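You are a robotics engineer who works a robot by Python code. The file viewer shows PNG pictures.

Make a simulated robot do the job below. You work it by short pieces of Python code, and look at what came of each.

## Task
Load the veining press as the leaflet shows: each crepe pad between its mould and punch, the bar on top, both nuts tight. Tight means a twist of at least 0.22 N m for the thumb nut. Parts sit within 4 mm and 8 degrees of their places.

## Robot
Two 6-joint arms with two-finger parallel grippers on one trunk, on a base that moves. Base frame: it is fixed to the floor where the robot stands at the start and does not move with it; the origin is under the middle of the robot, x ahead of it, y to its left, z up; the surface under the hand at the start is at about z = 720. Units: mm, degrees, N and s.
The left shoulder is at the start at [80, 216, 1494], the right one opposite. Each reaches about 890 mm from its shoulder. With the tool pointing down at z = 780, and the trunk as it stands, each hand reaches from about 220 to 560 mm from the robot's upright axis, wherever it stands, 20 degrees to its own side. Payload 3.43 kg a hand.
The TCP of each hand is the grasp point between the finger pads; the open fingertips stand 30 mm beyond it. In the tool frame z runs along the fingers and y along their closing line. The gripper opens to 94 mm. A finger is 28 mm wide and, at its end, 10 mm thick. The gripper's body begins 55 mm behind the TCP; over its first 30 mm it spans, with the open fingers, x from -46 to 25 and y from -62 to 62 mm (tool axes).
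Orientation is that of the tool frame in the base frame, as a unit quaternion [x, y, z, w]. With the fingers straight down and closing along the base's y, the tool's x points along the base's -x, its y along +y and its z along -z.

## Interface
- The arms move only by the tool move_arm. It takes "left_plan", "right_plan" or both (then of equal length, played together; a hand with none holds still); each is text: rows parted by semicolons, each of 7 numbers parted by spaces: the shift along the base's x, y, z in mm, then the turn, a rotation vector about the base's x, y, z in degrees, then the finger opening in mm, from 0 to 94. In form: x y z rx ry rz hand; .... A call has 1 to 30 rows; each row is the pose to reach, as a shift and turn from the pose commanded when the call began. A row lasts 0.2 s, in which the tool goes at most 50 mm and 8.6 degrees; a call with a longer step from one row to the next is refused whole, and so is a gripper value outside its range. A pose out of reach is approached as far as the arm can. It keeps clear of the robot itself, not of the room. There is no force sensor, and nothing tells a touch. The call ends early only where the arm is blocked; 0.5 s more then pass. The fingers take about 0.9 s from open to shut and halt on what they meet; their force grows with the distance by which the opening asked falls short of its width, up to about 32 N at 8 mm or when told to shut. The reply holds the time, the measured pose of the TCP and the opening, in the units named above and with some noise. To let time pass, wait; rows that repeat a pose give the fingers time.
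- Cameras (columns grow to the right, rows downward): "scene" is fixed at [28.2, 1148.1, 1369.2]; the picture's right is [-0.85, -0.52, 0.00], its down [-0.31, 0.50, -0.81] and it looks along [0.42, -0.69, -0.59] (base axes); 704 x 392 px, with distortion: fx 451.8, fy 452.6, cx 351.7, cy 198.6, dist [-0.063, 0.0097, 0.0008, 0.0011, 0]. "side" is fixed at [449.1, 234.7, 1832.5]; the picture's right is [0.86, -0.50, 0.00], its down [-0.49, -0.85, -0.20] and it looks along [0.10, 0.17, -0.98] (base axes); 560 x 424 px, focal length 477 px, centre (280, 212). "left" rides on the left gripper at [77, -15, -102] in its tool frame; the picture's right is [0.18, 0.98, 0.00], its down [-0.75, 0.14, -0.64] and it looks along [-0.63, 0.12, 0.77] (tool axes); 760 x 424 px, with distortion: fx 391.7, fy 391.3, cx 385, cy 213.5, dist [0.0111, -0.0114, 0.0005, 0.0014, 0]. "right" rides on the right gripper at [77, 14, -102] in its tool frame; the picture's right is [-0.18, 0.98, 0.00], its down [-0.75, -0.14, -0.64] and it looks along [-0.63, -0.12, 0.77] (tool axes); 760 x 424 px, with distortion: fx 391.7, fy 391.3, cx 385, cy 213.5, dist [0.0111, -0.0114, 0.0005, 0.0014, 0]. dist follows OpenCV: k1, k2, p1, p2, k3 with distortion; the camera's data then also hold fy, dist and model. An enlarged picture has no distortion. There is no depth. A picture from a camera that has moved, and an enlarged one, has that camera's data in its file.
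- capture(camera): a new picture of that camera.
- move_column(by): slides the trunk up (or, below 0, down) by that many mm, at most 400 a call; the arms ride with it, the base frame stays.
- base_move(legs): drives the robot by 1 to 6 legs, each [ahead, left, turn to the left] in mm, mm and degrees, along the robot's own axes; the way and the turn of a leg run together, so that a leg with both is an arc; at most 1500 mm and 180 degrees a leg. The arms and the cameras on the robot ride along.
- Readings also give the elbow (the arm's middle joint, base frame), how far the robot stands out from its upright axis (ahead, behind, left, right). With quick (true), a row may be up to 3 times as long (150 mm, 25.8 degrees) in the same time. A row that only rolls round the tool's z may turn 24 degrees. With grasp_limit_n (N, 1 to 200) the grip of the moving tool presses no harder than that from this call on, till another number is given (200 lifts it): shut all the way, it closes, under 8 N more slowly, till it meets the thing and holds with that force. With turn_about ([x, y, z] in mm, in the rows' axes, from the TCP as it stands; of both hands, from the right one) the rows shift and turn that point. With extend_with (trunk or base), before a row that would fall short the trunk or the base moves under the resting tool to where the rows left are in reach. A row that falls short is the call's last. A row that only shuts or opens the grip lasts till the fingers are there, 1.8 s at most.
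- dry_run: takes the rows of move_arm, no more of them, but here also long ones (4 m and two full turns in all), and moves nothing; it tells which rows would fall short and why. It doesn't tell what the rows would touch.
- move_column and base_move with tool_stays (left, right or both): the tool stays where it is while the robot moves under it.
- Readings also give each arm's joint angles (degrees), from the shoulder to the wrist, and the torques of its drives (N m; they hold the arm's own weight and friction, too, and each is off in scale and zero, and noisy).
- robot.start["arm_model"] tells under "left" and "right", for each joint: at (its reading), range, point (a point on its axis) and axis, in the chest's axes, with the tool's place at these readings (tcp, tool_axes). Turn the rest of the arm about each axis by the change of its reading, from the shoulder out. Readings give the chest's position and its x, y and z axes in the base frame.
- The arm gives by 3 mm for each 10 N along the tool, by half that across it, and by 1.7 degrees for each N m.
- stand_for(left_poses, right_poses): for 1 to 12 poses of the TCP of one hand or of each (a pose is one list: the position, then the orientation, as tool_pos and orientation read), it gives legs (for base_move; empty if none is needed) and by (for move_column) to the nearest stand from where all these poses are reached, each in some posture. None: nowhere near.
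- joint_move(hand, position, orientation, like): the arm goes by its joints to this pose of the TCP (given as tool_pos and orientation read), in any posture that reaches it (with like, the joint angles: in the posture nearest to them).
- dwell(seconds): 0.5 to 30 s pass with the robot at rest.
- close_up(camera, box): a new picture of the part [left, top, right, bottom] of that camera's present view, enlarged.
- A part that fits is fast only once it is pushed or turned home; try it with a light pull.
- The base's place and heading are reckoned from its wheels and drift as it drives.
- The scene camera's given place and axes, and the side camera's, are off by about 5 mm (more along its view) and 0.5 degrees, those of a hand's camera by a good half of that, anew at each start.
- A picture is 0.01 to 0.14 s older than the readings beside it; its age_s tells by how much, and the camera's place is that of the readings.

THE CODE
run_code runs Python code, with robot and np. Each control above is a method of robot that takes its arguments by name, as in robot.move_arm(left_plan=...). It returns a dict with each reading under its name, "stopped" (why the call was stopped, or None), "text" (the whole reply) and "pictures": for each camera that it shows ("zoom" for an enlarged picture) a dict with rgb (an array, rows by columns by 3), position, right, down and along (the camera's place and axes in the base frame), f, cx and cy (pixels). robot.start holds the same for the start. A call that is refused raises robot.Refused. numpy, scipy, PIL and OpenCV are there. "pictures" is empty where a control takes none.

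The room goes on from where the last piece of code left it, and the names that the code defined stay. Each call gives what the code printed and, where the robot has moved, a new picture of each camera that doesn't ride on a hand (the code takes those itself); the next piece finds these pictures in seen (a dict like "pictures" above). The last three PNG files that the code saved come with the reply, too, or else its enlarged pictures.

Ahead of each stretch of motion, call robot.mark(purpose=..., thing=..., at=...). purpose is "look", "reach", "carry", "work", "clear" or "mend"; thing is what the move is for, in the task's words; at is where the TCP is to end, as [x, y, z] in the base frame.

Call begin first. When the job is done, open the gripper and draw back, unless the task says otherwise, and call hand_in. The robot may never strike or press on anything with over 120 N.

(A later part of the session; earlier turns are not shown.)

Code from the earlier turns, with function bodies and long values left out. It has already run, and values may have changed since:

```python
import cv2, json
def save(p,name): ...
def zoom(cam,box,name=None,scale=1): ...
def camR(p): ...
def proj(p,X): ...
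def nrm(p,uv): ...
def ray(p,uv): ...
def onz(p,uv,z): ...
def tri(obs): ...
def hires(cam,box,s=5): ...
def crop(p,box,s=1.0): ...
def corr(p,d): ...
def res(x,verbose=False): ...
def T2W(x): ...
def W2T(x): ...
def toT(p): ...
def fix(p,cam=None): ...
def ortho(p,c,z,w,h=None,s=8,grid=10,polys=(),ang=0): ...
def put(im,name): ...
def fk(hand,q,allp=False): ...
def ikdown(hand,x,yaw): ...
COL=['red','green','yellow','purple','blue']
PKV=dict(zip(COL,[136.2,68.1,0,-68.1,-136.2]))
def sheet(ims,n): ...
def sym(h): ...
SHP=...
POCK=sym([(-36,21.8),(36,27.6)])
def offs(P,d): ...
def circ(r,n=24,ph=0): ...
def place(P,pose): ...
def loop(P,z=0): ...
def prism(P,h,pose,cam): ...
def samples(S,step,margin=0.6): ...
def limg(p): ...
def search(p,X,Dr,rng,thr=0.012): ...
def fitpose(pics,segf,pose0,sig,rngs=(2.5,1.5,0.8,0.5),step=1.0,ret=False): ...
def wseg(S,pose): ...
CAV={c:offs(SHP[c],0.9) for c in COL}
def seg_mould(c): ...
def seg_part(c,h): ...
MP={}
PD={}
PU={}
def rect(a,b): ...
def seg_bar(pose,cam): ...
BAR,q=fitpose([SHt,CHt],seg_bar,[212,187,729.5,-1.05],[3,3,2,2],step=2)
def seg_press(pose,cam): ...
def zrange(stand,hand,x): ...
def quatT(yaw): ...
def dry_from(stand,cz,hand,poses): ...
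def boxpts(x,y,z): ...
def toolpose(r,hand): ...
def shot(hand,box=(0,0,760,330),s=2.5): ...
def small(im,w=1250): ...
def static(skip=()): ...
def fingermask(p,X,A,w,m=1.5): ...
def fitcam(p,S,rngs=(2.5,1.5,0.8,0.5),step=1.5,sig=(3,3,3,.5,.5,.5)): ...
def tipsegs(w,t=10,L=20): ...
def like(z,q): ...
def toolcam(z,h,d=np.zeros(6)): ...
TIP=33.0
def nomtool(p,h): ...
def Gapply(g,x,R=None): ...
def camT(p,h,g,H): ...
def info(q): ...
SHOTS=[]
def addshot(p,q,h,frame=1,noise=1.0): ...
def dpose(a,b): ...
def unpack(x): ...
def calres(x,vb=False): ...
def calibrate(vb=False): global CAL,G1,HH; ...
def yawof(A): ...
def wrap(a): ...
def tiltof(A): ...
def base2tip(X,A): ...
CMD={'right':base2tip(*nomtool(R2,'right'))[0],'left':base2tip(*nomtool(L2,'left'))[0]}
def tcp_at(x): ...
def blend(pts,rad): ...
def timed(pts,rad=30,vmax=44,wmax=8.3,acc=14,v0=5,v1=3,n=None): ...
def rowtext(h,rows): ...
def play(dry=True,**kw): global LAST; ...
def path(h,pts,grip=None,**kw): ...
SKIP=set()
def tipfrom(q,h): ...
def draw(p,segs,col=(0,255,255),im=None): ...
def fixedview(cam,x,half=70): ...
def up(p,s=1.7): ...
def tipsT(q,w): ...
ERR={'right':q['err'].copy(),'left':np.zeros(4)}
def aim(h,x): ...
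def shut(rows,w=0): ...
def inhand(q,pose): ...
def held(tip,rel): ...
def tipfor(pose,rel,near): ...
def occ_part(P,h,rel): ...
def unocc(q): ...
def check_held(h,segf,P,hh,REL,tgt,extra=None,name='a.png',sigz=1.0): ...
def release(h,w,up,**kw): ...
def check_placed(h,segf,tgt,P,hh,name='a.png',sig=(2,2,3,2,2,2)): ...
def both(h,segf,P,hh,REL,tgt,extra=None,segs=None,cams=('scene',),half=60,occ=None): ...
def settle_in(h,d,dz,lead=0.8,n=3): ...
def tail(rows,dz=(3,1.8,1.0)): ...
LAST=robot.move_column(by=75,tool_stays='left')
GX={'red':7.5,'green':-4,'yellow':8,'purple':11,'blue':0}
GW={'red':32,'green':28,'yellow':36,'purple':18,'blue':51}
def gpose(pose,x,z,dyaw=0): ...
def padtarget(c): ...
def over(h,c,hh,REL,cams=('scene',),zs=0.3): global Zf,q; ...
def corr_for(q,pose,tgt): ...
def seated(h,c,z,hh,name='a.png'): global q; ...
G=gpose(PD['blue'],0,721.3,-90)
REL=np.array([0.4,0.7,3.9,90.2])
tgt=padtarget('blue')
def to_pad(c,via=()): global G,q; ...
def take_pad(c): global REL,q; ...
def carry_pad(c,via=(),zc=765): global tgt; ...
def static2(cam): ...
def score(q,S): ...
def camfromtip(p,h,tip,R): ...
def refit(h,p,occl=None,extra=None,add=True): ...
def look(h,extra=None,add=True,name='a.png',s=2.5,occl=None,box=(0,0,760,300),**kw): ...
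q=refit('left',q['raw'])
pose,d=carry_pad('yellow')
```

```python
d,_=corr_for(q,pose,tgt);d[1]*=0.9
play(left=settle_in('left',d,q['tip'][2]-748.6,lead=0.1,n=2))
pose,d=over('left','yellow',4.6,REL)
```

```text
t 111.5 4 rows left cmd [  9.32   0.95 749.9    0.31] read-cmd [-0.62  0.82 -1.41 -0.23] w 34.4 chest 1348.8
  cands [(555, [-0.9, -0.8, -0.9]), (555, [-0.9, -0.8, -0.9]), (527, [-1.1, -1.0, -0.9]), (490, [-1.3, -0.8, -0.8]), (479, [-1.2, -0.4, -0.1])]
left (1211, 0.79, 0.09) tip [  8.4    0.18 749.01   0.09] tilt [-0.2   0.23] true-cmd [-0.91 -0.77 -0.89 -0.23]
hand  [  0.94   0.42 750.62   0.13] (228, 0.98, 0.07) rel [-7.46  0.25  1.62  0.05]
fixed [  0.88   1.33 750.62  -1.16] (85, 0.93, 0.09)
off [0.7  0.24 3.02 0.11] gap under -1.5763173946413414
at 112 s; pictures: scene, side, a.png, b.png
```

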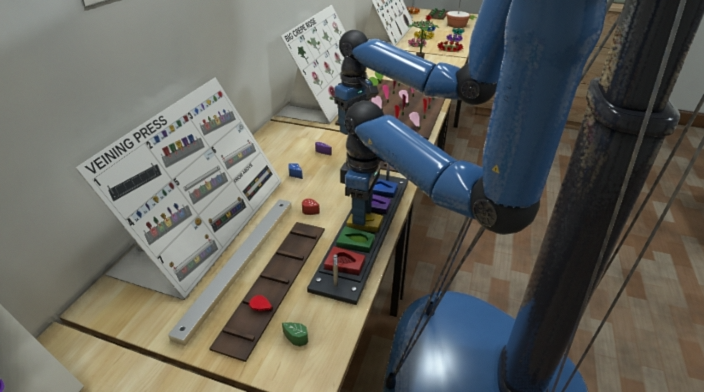

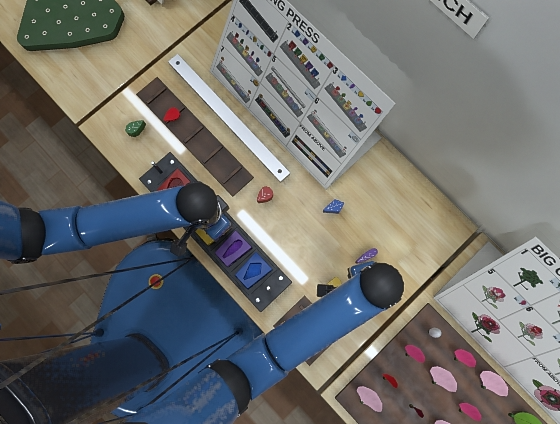

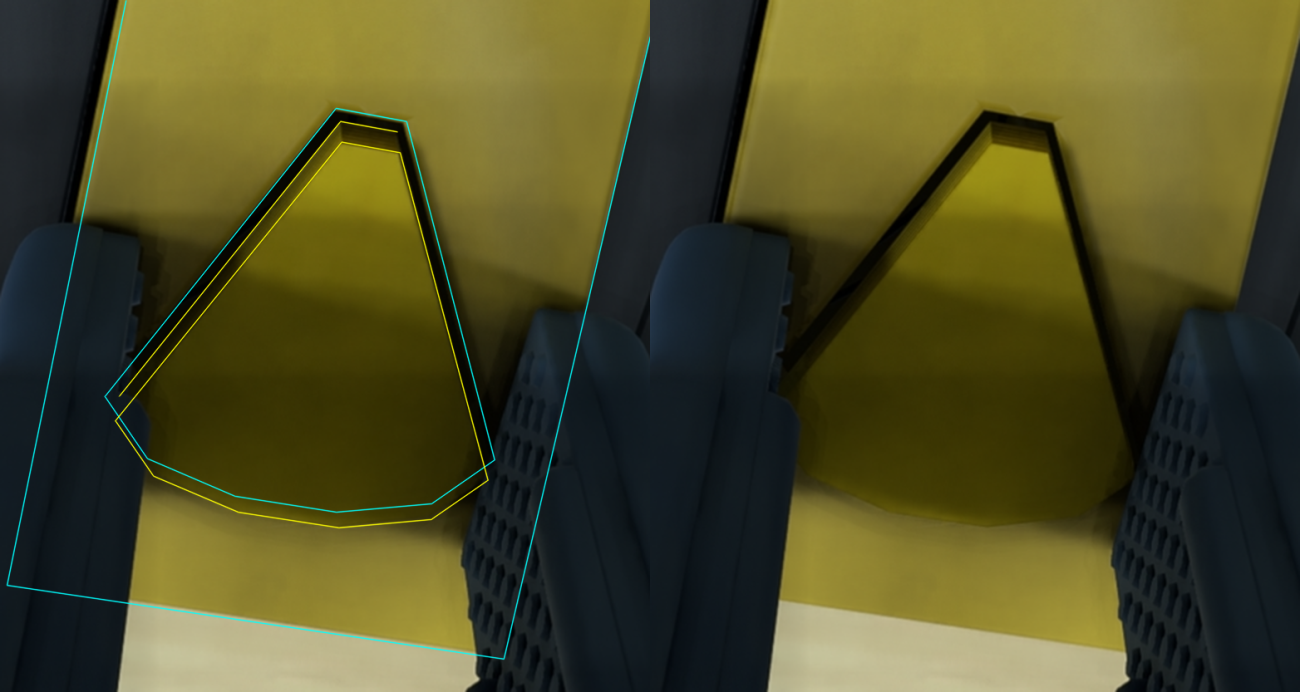

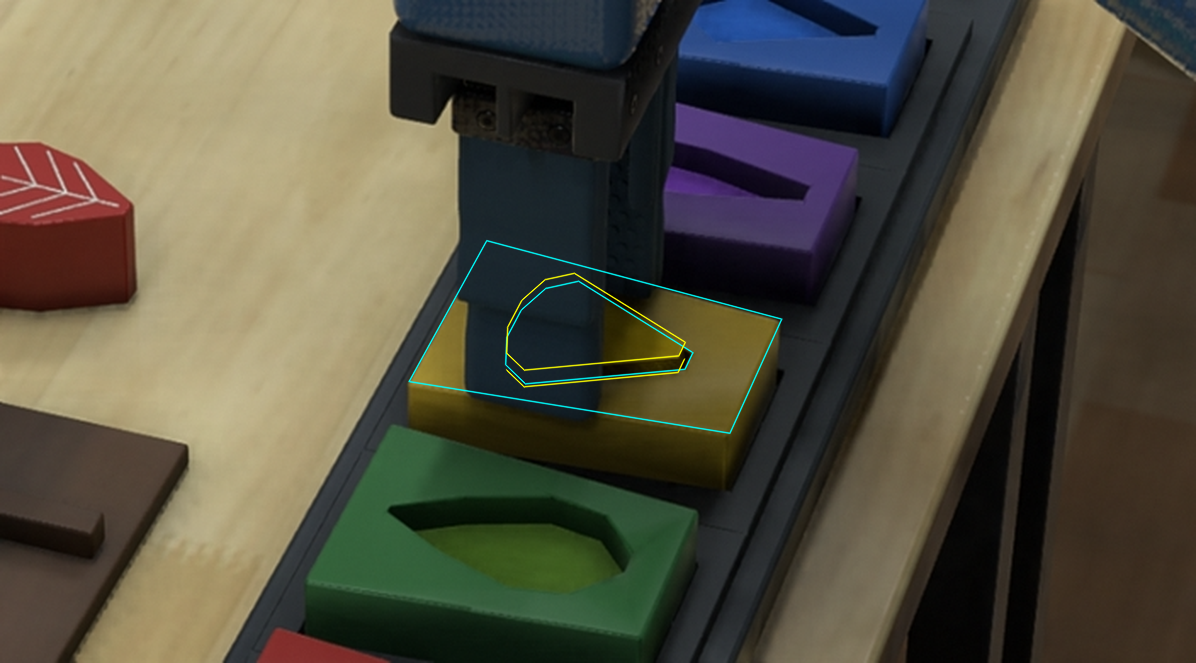

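```python
robot.mark(purpose='clear',thing='yellow crepe pad',at=tcp_at(CMD['left']+[0,0,17,0]))
play(left=release('left',47,17))
seated('left','yellow',740.7,4.6,name='c.png')
ERR['left']=np.array([-0.1,0.0,-1.1,0.0])
to_pad('red',via=[(85,140,768,-3)])
```

```text
t 112.9 3 rows left cmd [  9.32   0.95 766.9    0.31] read-cmd [-1.21  0.26 -1.4  -0.23] w 46.6 chest 1348.8
  cands [(612, [-0.9, -0.7, -0.5]), (611, [-1.0, -0.6, -0.2]), (610, [-0.9, -0.7, -0.5]), (608, [-1.0, -0.6, -0.2]), (580, [-1.1, -0.8, 0.2])]
left (1292, 0.79, 0.14) tip [  8.4    0.25 766.42   0.36] tilt [-0.29 -0.46] true-cmd [-0.91 -0.71 -0.47  0.05]
t 116.1 14 rows left cmd [118.64 281.19 740.3   -6.21] read-cmd [-0.56 -1.27 -1.87  0.08] w 46.6 chest 1348.8
  cands [(276, [0.1, -0.3, -2.4]), (264, [0.1, -0.3, -2.5]), (247, [0.4, -0.2, -2.8]), (220, [2.9, 1.1, -5.4]), (220, [2.9, 1.1, -5.5])]
left (620, 0.85, 0.02) tip [118.77 280.87 737.9   -6.11] tilt [-0.37 -0.12] true-cmd [ 0.13 -0.32 -2.4   0.09]
tip-G [ 0.23 -0.32  7.7   0.09]
at 116 s; pictures: scene, side, c.png, b.png, a.png
```

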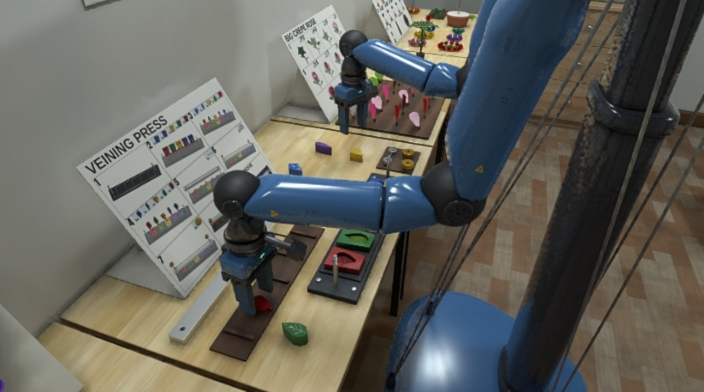

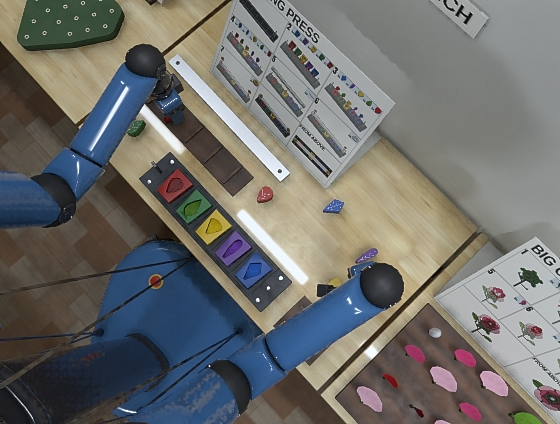

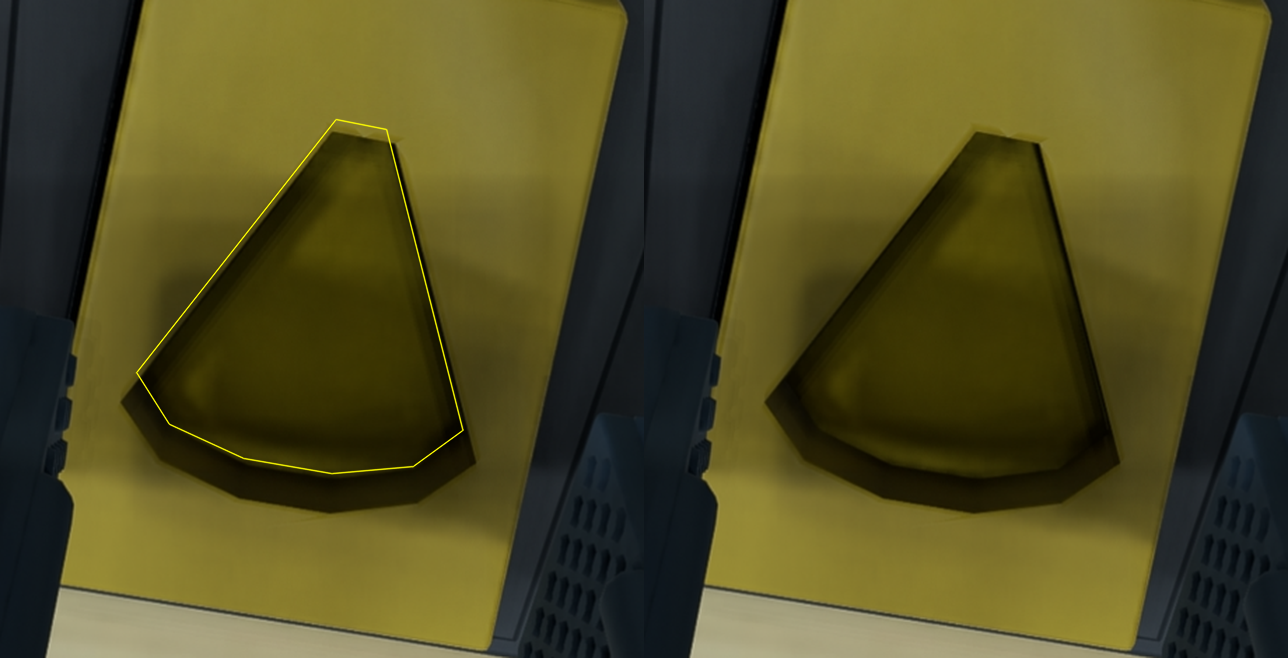

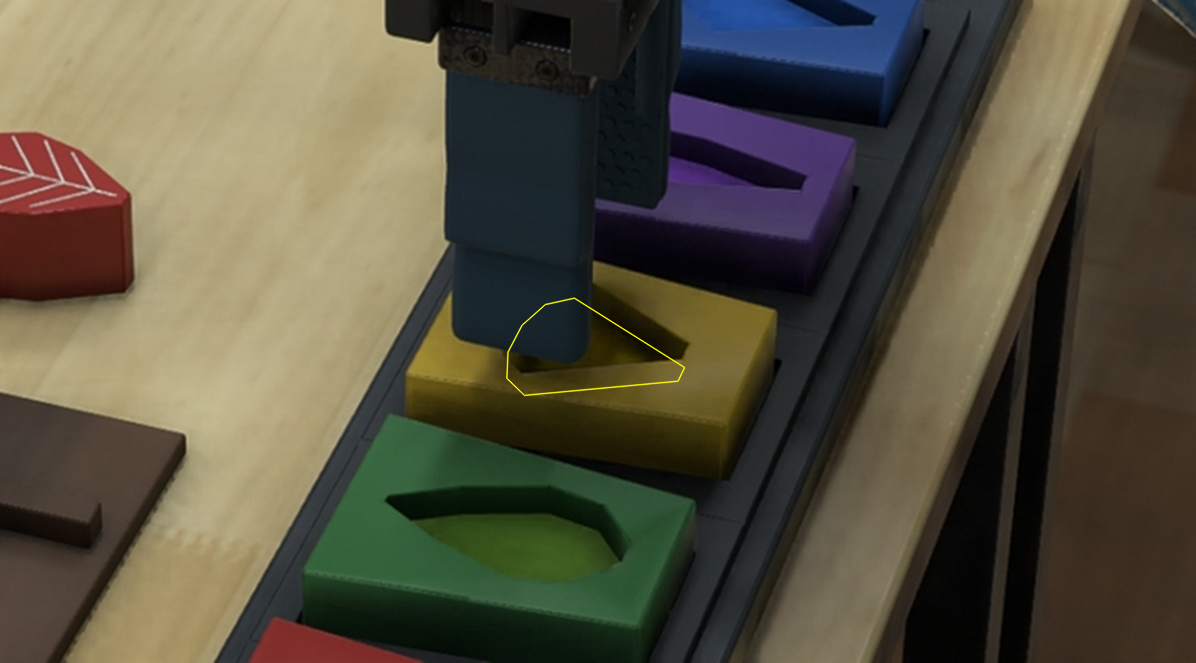

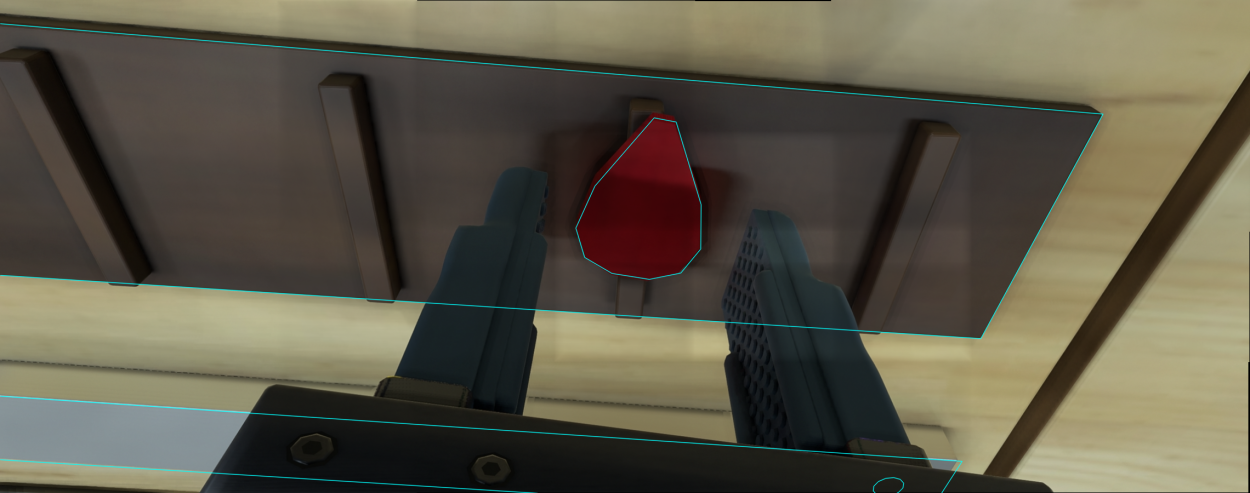

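```python
G[1]-=0.3;G[2]=729.6
take_pad('red')
ERR['left']=np.array([-0.7,0.0,-1.3,0.0])
pose,d=carry_pad('red',via=[(100,136,765,-1)])
```

```text
t 118.6 3 rows left cmd [118.01 281.21 732.    -6.3 ] read-cmd [-0.08  0.7  -1.98  0.05] w 31.0 chest 1348.8
  cands [(181, [-0.5, -0.0, -1.8]), (167, [2.7, 2.6, -5.7]), (167, [2.7, 2.6, -5.7]), (167, [2.7, 2.6, -5.7]), (85, [-1.1, -0.1, 0.1])]
left (494, 0.86, 0.01) tip [117.56 281.19 730.17  -6.18] tilt [-0.35 -0.03] true-cmd [-0.45 -0.02 -1.83  0.11]
[111.64 281.63 732.36  -7.69] (170, 0.78, 0.07) rel [-5.93 -0.19  2.18 -1.51]
t 121.6 13 rows left cmd [  6.21 136.29 753.72   1.73] read-cmd [-2.1   1.15 -2.14 -0.14] w 31.0 chest 1348.8
  cands [(381, [-1.0, -0.0, -1.1]), (380, [-1.0, -0.0, -1.0]), (368, [-0.6, 0.2, -0.7]), (367, [-0.7, 0.3, -0.6]), (367, [-0.7, 0.3, -0.7])]
left (176, 0.87, 0.07) tip [  5.23 136.28 752.66   1.85] tilt [-0.21  0.22] true-cmd [-0.99 -0.02 -1.06  0.11]
hand  [ -0.98 136.26 754.86   0.45] (174, 0.72, 0.19) rel [-6.21  0.19  2.2  -1.4 ]
fixed [ -0.79 137.18 754.86   0.04] (113, 0.75, 0.13)
off [-0.58  0.34  7.26  0.22] gap under 2.657819526849517
at 122 s; pictures: scene, side, a.png, b.png
```

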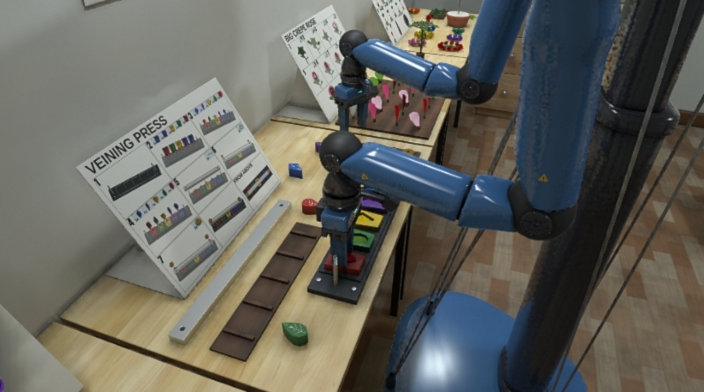

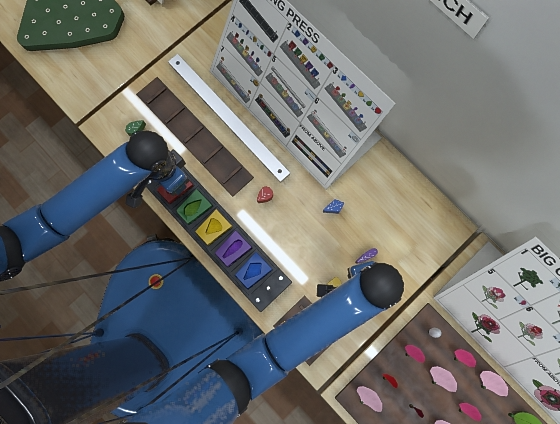

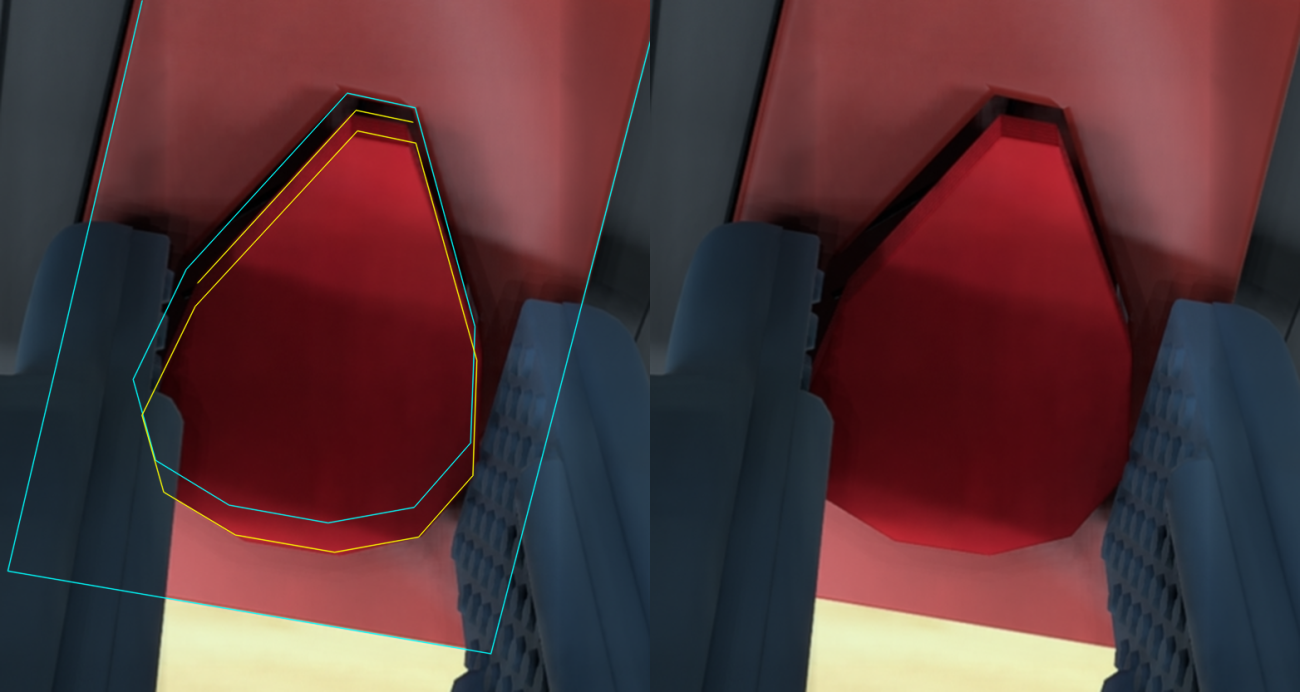

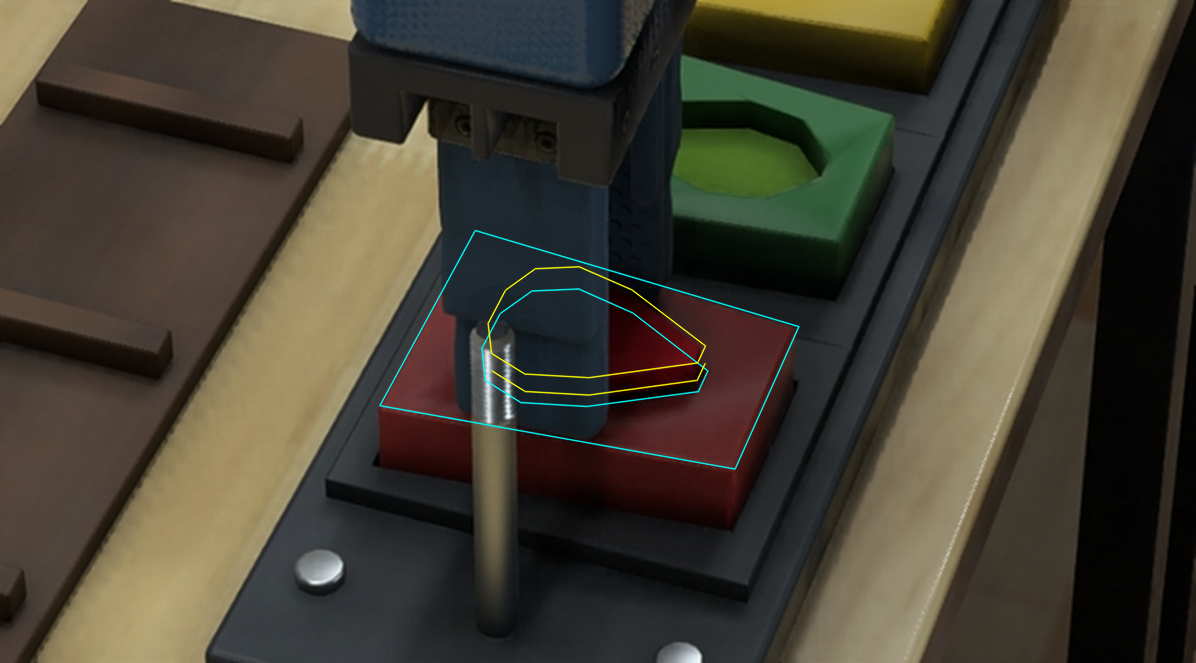

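```python
pose=np.array([-0.5,136.05,754.8,1.0]);d,REL=corr_for(q,pose,tgt);print(d,REL)
play(left=settle_in('left',d,q['tip'][2]-748.6,lead=1.0,n=2))
pose,d=over('left','red',4.6,REL)
```

```text
[-0.09  0.21  7.2   0.78] [-5.73 -0.04  2.14 -0.85]
t 122.9 4 rows left cmd [  6.31 136.09 749.66   0.95] read-cmd [-1.18 -0.08 -0.18  0.29] w 31.0 chest 1348.8
  cands [(344, [-1.5, -0.4, -0.2]), (343, [-1.5, -0.4, -0.2]), (341, [-1.4, 0.1, 0.5]), (341, [-1.4, 0.1, 0.5]), (341, [-1.4, 0.1, 0.5])]
left (145, 0.97, 0.05) tip [  4.79 135.66 749.5    1.37] tilt [-0.11  0.07] true-cmd [-1.52 -0.43 -0.16  0.41]
hand  [ -1.34 135.49 751.65  -0.43] (174, 0.72, 0.08) rel [-6.14 -0.02  2.15 -1.79]
fixed [ -1.23 136.34 751.65  -0.56] (104, 0.87, 0.09)
off [-0.94 -0.44  4.05 -0.65] gap under -0.5497555148462876
at 123 s; pictures: scene, side, a.png, b.png
```

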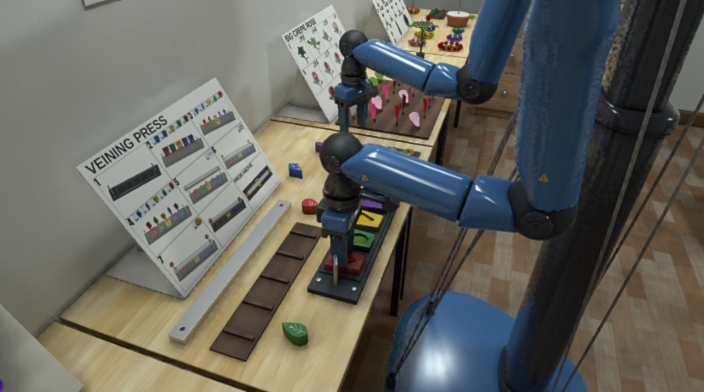

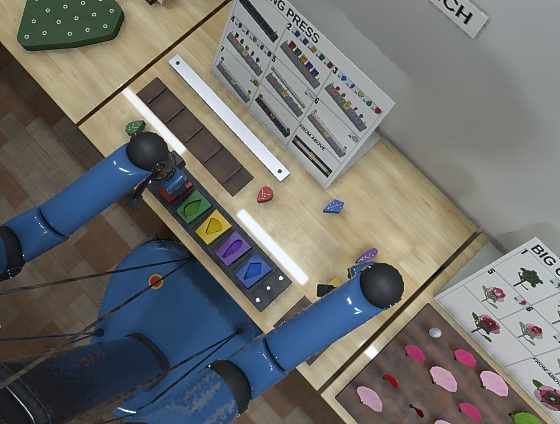

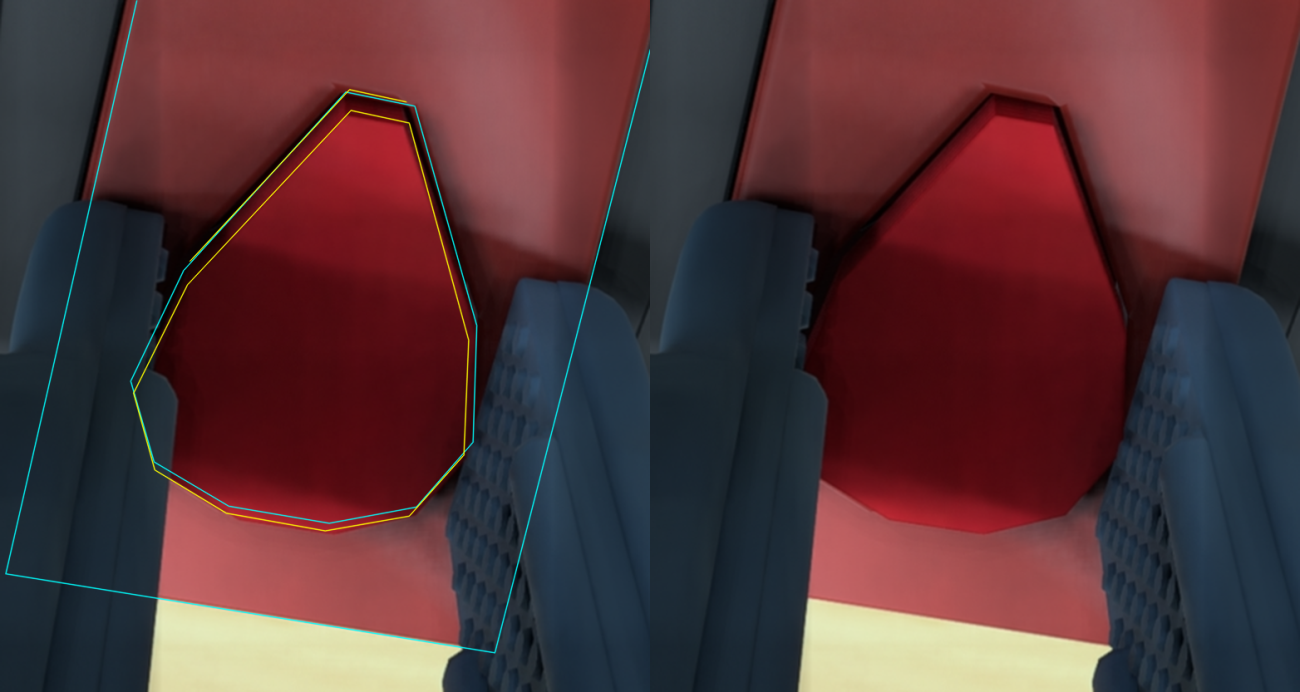

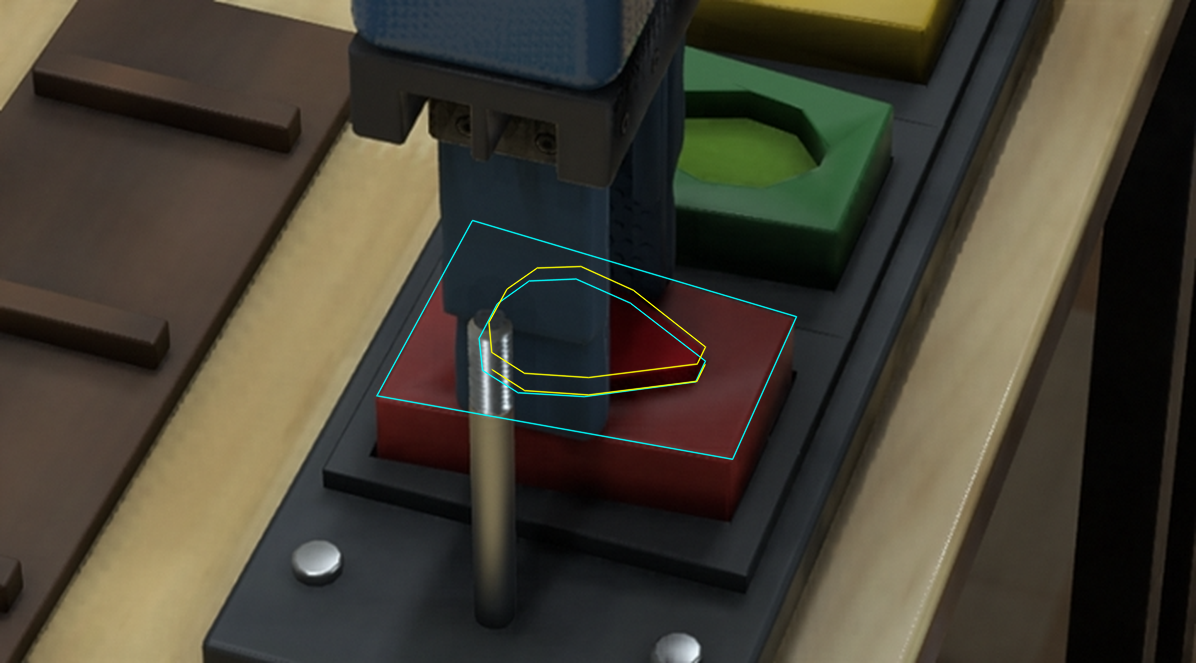

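```python
robot.mark(purpose='clear',thing='red crepe pad',at=tcp_at(CMD['left']+[0,0,17,0]))
c=CMD['left']+[0.4,0.1,-0.3,0]
play(left=np.r_[[np.r_[c,0],np.r_[c,42]],timed([np.r_[c,42],np.r_[c+[0,0,18,0],42]])])
seated('left','red',740.7,4.6,name='c.png')
```

```text
t 124.3 5 rows left cmd [  6.71 136.19 767.36   0.95] read-cmd [-1.05 -0.73 -1.08 -0.29] w 41.9 chest 1348.8
  cands [(476, [-0.2, -1.1, 0.1]), (466, [-0.2, -1.0, 0.2]), (453, [-0.0, -1.1, 0.2]), (441, [0.0, -0.7, 0.8]), (366, [-0.9, -0.4, 0.3])]
left (262, 0.77, 0.09) tip [  6.56 135.15 767.49   0.86] tilt [-0.18  0.11] true-cmd [-0.15 -1.04  0.13 -0.09]
at 124 s; pictures: scene, side, c.png, b.png
```

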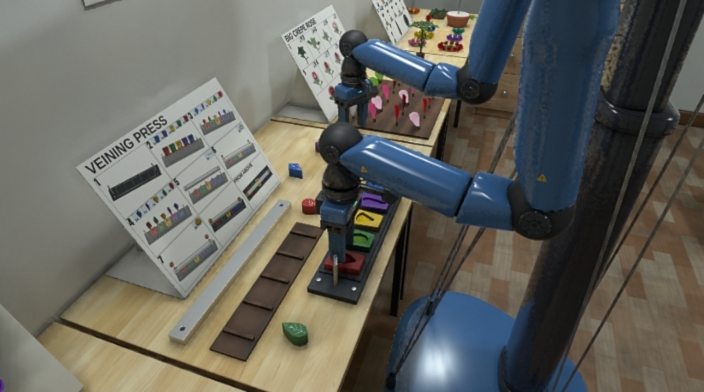

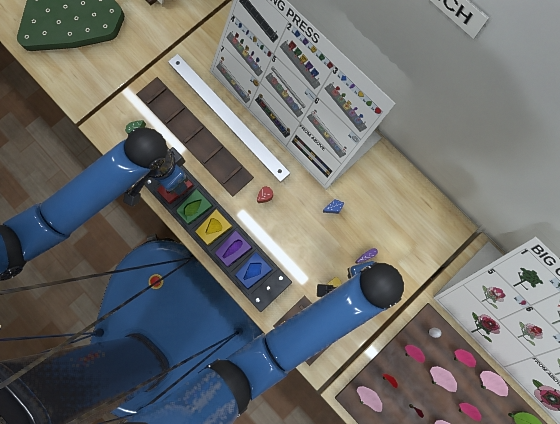

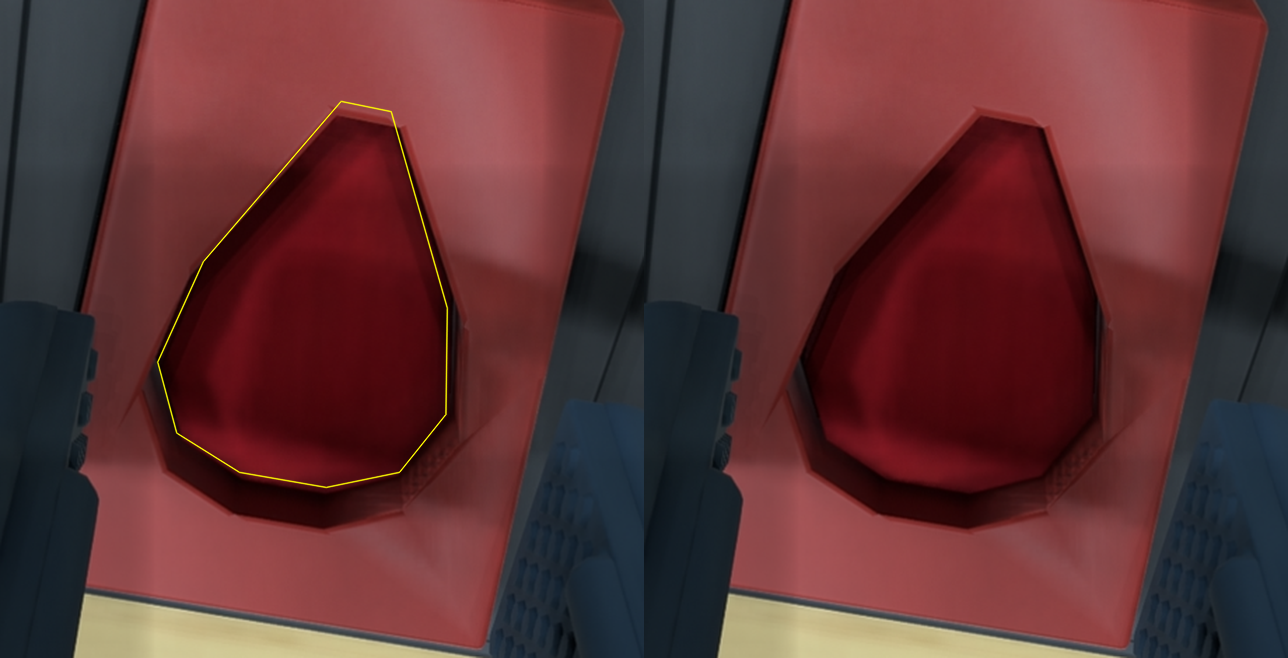

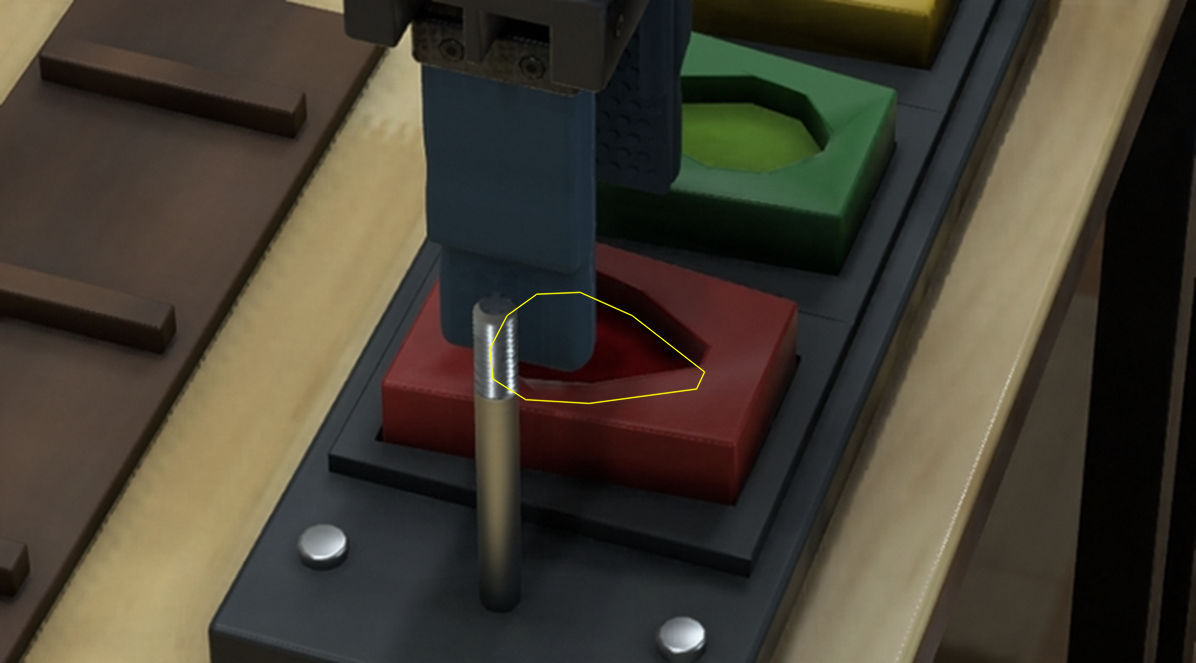

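```python
HP=25.0
def take_punch(h,c,via=(),zc=768,err=None):
    global q,REL,G
    G=gpose(PU[c],GX[c] if c!='blue' else 6,728.3);g=aim(h,G);w={'blue':32}.get(c,GW[c])
    rows=path(h,list(via)+[(g[0],g[1],zc,g[3]),g],grip=w+18,rad=[55]*len(via)+[(45,22)])
    robot.mark(purpose='reach',thing=c+' punch',at=tcp_at(G))
    play(**{h:shut(rows)},grasp_limit_n=12)
    SKIP.add('u'+c)
    r0=inhand({'tip':G},PU[c])
    q=look(h,occl=occ_part(SHP[c],HP,r0),name=None,s=3,add=False)
    pose,s=fitpose([unocc(q)],seg_part(c,HP),np.r_[PU[c][:2],739.1,PU[c][3]],[2,2,.03,3],rngs=(2.5,1.5,0.8,0.4),step=0.5)
    REL=inhand(q,pose);print(pose,s,'rel',REL)
    put(small(draw(q,np.r_[q['S'],wseg(seg_part(c,HP)(pose,q),pose)])),'a.png')
ERR['left']=np.array([-0.4,0.0,-1.5,0.0])
take_punch('left','green',via=[(75,138,769,0),(72,250,768,-5)])
Z=fixedview('side',[0,0,745],230);put(ortho(Z,(0,0),740.7,380,110,s=3.3,polys=[place(SHP[c],MP[c]) for c in COL]),'c.png')
```

```text
t 129.0 12 rows left cmd [ 25.12 318.43 729.8   -7.94] read-cmd [-0.24  0.56 -1.84  0.1 ] w 27.4 chest 1348.8
  cands [(62, [2.5, -1.0, -5.1]), (59, [1.8, 0.5, -4.5]), (59, [1.7, 0.5, -4.4]), (35, [-0.1, -0.8, -2.3]), (21, [-1.1, 0.9, -3.1])]
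left (171, 0.93, 0.02) tip [ 27.63 317.44 724.7   -7.82] tilt [-0.38  0.17] true-cmd [ 2.51 -0.99 -5.1   0.12]
[ 29.88 317.28 739.09  -8.06] (178, 0.76, 0.08) rel [ 2.25  0.15 14.39 -0.23]
at 129 s; pictures: scene, side, a.png, c.png
```

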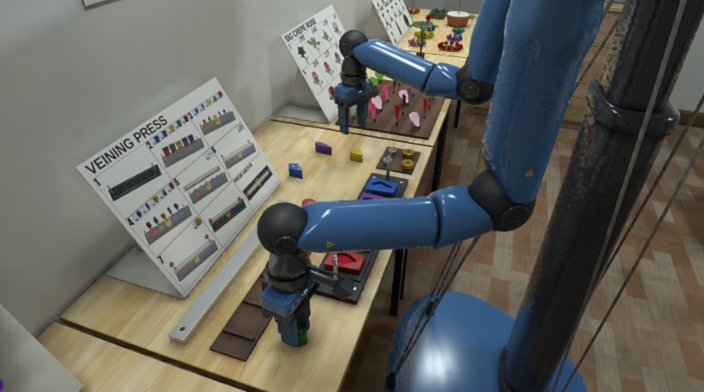

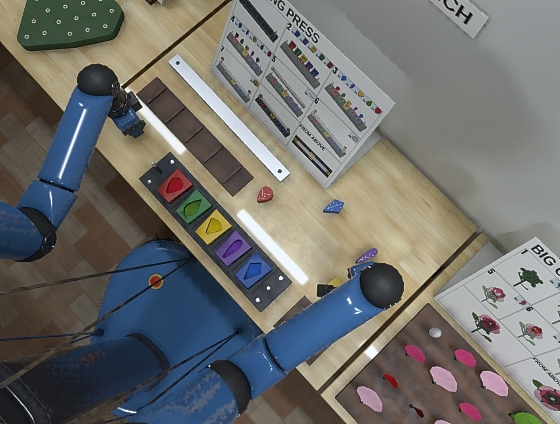

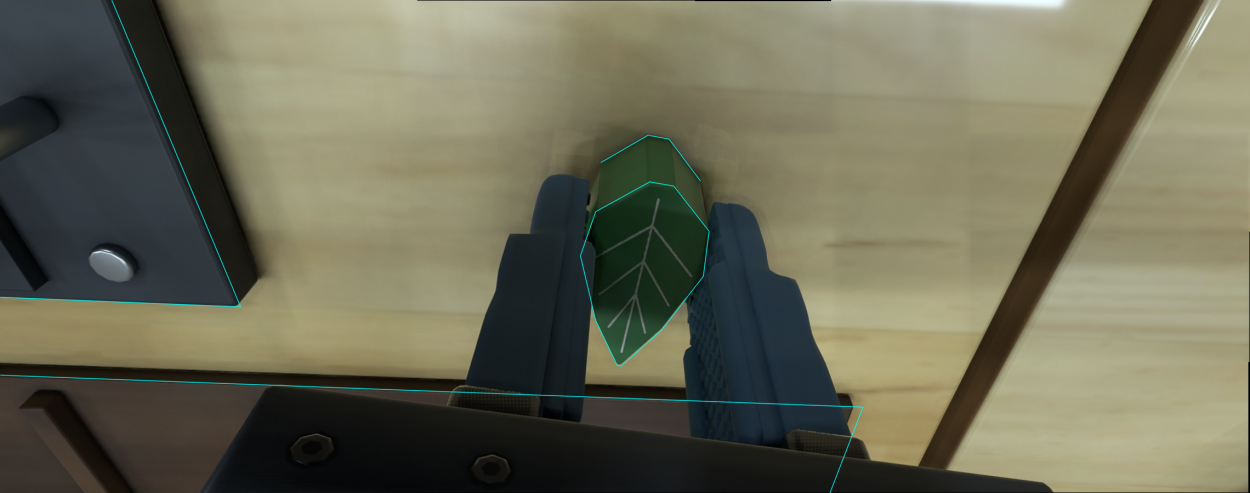

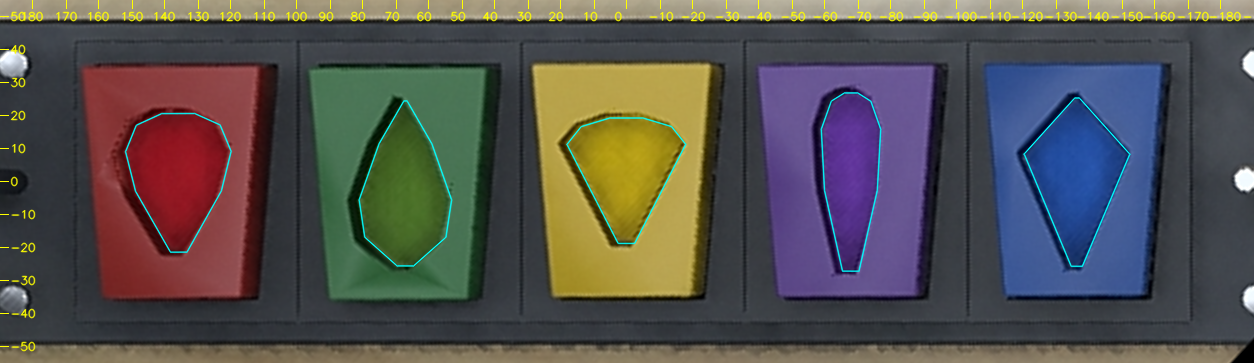

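```python
def refit_held(h,c,zrel):
    global q,REL
    tip=CMD[h]+ERR[h];q=camfromtip(q,h,tip,q['R']);q['tip']=np.r_[tip[:3],q['tip'][3]]
    pose,s=fitpose([unocc(q)],seg_part(c,HP),np.r_[PU[c][:2],tip[2]+zrel,PU[c][3]],[2,2,.03,3],rngs=(2.5,1.5,0.8,0.4),step=0.5)
    REL=inhand(q,pose);print(pose,s,'rel',REL)
    pose,s=fitpose([unocc(q)],seg_part(c,HP),pose,[2,2,2,3],rngs=(0.8,0.4),step=0.5);print('free z',inhand(q,pose),s)
refit_held('left','green',11.0)
def carry_punch(h,c,via=(),zc=774):
    global tgt
    tgt=padtarget(c);t=aim(h,tipfor(tgt+[0,0,HP+3,0],REL,0));k=CMD[h]
    rows=tail(path(h,[(k[0],k[1],zc,k[3])]+list(via)+[(t[0],t[1],zc,t[3]),t+[0,0,5.8,0]],rad=[(30,30)]+[55]*len(via)+[(25,3)],v1=5))
    robot.mark(purpose='carry',thing=c+' punch',at=tcp_at(t-[0,0,10,0]))
    play(**{h:rows})
    return over(h,c,HP,REL)
ERR['left']=np.array([-0.8,0.2,-0.7,0.0])
pose,d=carry_punch('left','green',via=[(78,245,774,-5),(80,72,774,0)])
```

```text
[ 29.03 318.53 739.31  -9.74] (180, 0.7, 0.17) rel [ 4.26  0.69 11.01 -1.92]
free z [ 3.26  0.4  12.64 -1.25] (180, 0.88, 0.05)
t 132.7 16 rows left cmd [ -4.01  66.12 765.29   1.86] read-cmd [-0.68 -0.02 -2.61 -0.04] w 27.4 chest 1348.8
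  cands [(431, [-0.9, -0.5, -1.8]), (430, [-0.9, -0.6, -1.8]), (409, [-1.1, -0.1, -1.3]), (389, [-0.4, -0.3, -1.7]), (375, [-0.9, -0.8, -2.1])]
left (1143, 0.71, 0.12) tip [ -4.94  65.6  763.44   1.74] tilt [0.17 0.37] true-cmd [-0.93 -0.52 -1.85 -0.12]
hand  [ -0.31  66.22 774.47   0.56] (143, 0.84, 0.06) rel [ 4.65  0.47 11.03 -1.18]
fixed [ -1.1   66.4  774.47  -1.01] (147, 0.61, 0.17)
off [ 0.26 -0.93 26.87  0.62] gap under 1.8682064625878638
at 133 s; pictures: scene, side, a.png, b.png
```

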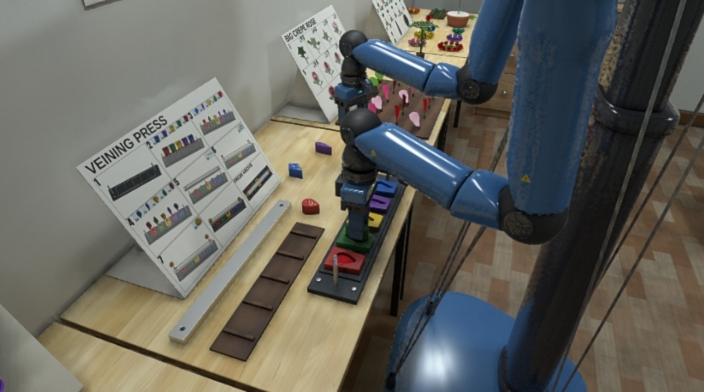

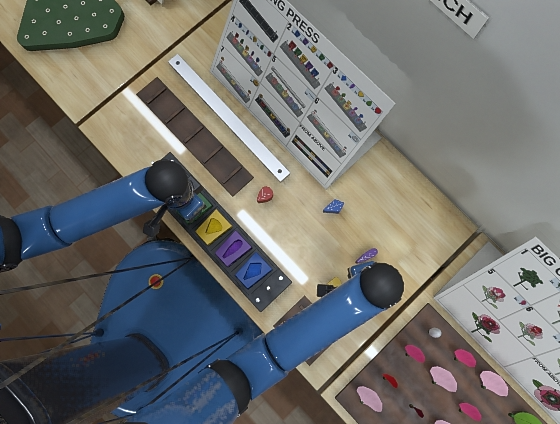

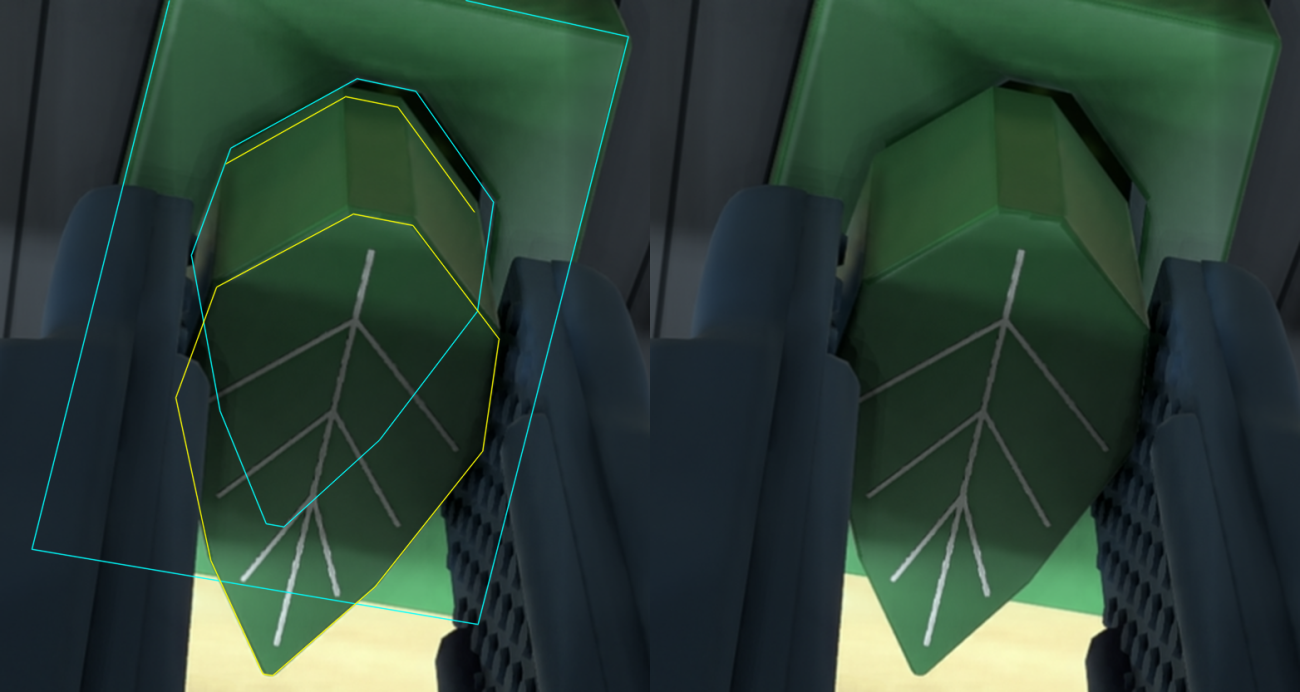

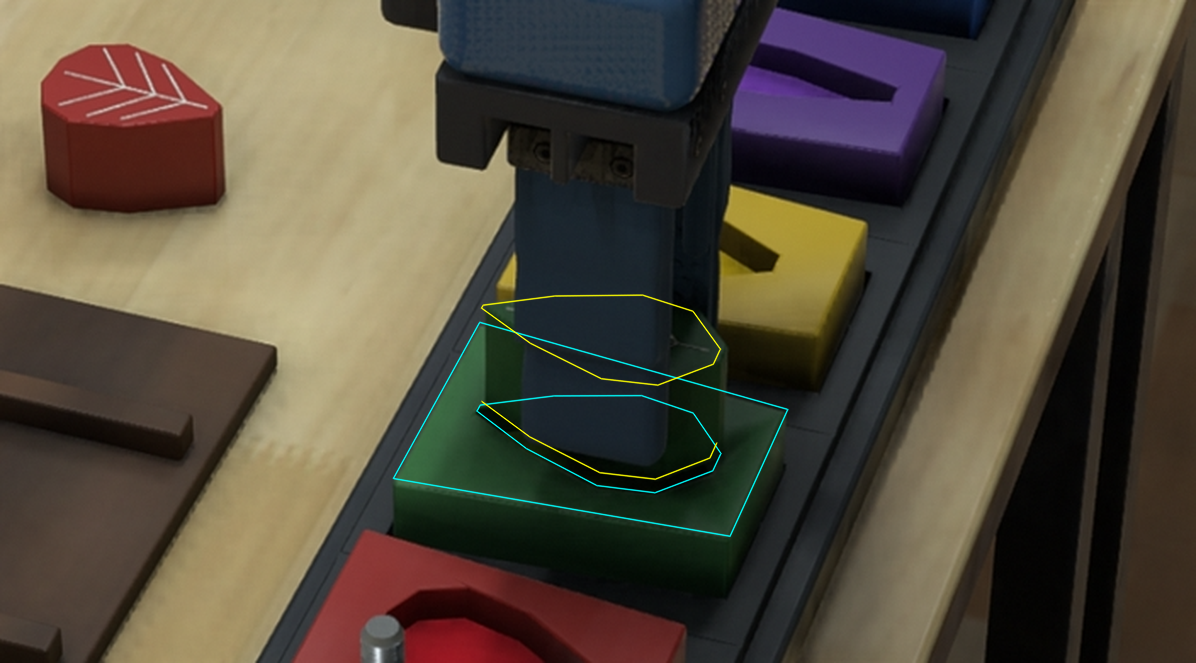

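```python
def jointfit(c,pose):
    best=None
    for dz in(0,1.2):
        p0=pose+np.r_[-0.65*dz*np.array([np.cos(np.radians(q['tip'][3])),np.sin(np.radians(q['tip'][3]))]),dz,0]
        p,s=fitpose([unocc(q)]+Zf,seg_part(c,HP),p0,[1,1,1,1],rngs=(0.8,0.5,0.4),step=0.5);print('joint',p,s,p-tgt,'rel',inhand(q,p))
        if best is None or s[0]*s[1]>best[1]:best=(p,s[0]*s[1])
    return best[0]
pj=jointfit('green',pose)
pose=np.array([-1.15,66.15,775.3,0.4]);d,REL=corr_for(q,pose,tgt);print(d,REL)
play(left=settle_in('left',d,pose[2]-765.6+0.6,lead=0.6,n=4))
pose,d=over('left','green',HP,REL);print(LAST['left_joint torques'])
```

```text
joint [ -0.53  66.37 774.57  -0.09] (291, 0.67, 0.14) [ 0.05 -0.78 26.97 -0.03] rel [ 4.44  0.63 11.13 -1.83]
joint [ -0.55  66.35 774.59  -0.04] (298, 0.65, 0.15) [ 0.03 -0.8  26.99  0.02] rel [ 4.42  0.62 11.15 -1.78]
[-0.57 -1.03 27.7   0.46] [ 3.81  0.43 11.86 -1.34]
t 134.4 6 rows left cmd [ -3.44  67.15 754.99   1.41] read-cmd [-2.33  0.53 -0.01 -0.04] w 27.4 chest 1348.8
  cands [(406, [-1.1, -0.1, -0.2]), (403, [-1.1, -0.1, -0.2]), (403, [-1.1, -0.1, -0.2]), (352, [-1.2, 0.3, -0.6]), (346, [-1.2, 0.3, -0.7])]
left (1000, 0.75, 0.11) tip [ -4.58  67.08 754.83   1.37] tilt [0.16 0.04] true-cmd [-1.14 -0.06 -0.15 -0.03]
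hand  [ -0.57  67.71 766.69  -0.39] (172, 0.95, 0.08) rel [ 4.03  0.53 11.86 -1.77]
fixed [ -1.39  68.26 766.69   1.25] (116, 0.47, 0.29)
off [ 0.01  0.56 19.09 -0.33] gap under -5.906678001342925
[0.81, 2.84, -0.09, 10.86, -0.1, -0.12, -0.1]
at 134 s; pictures: scene, side, a.png, b.png
```

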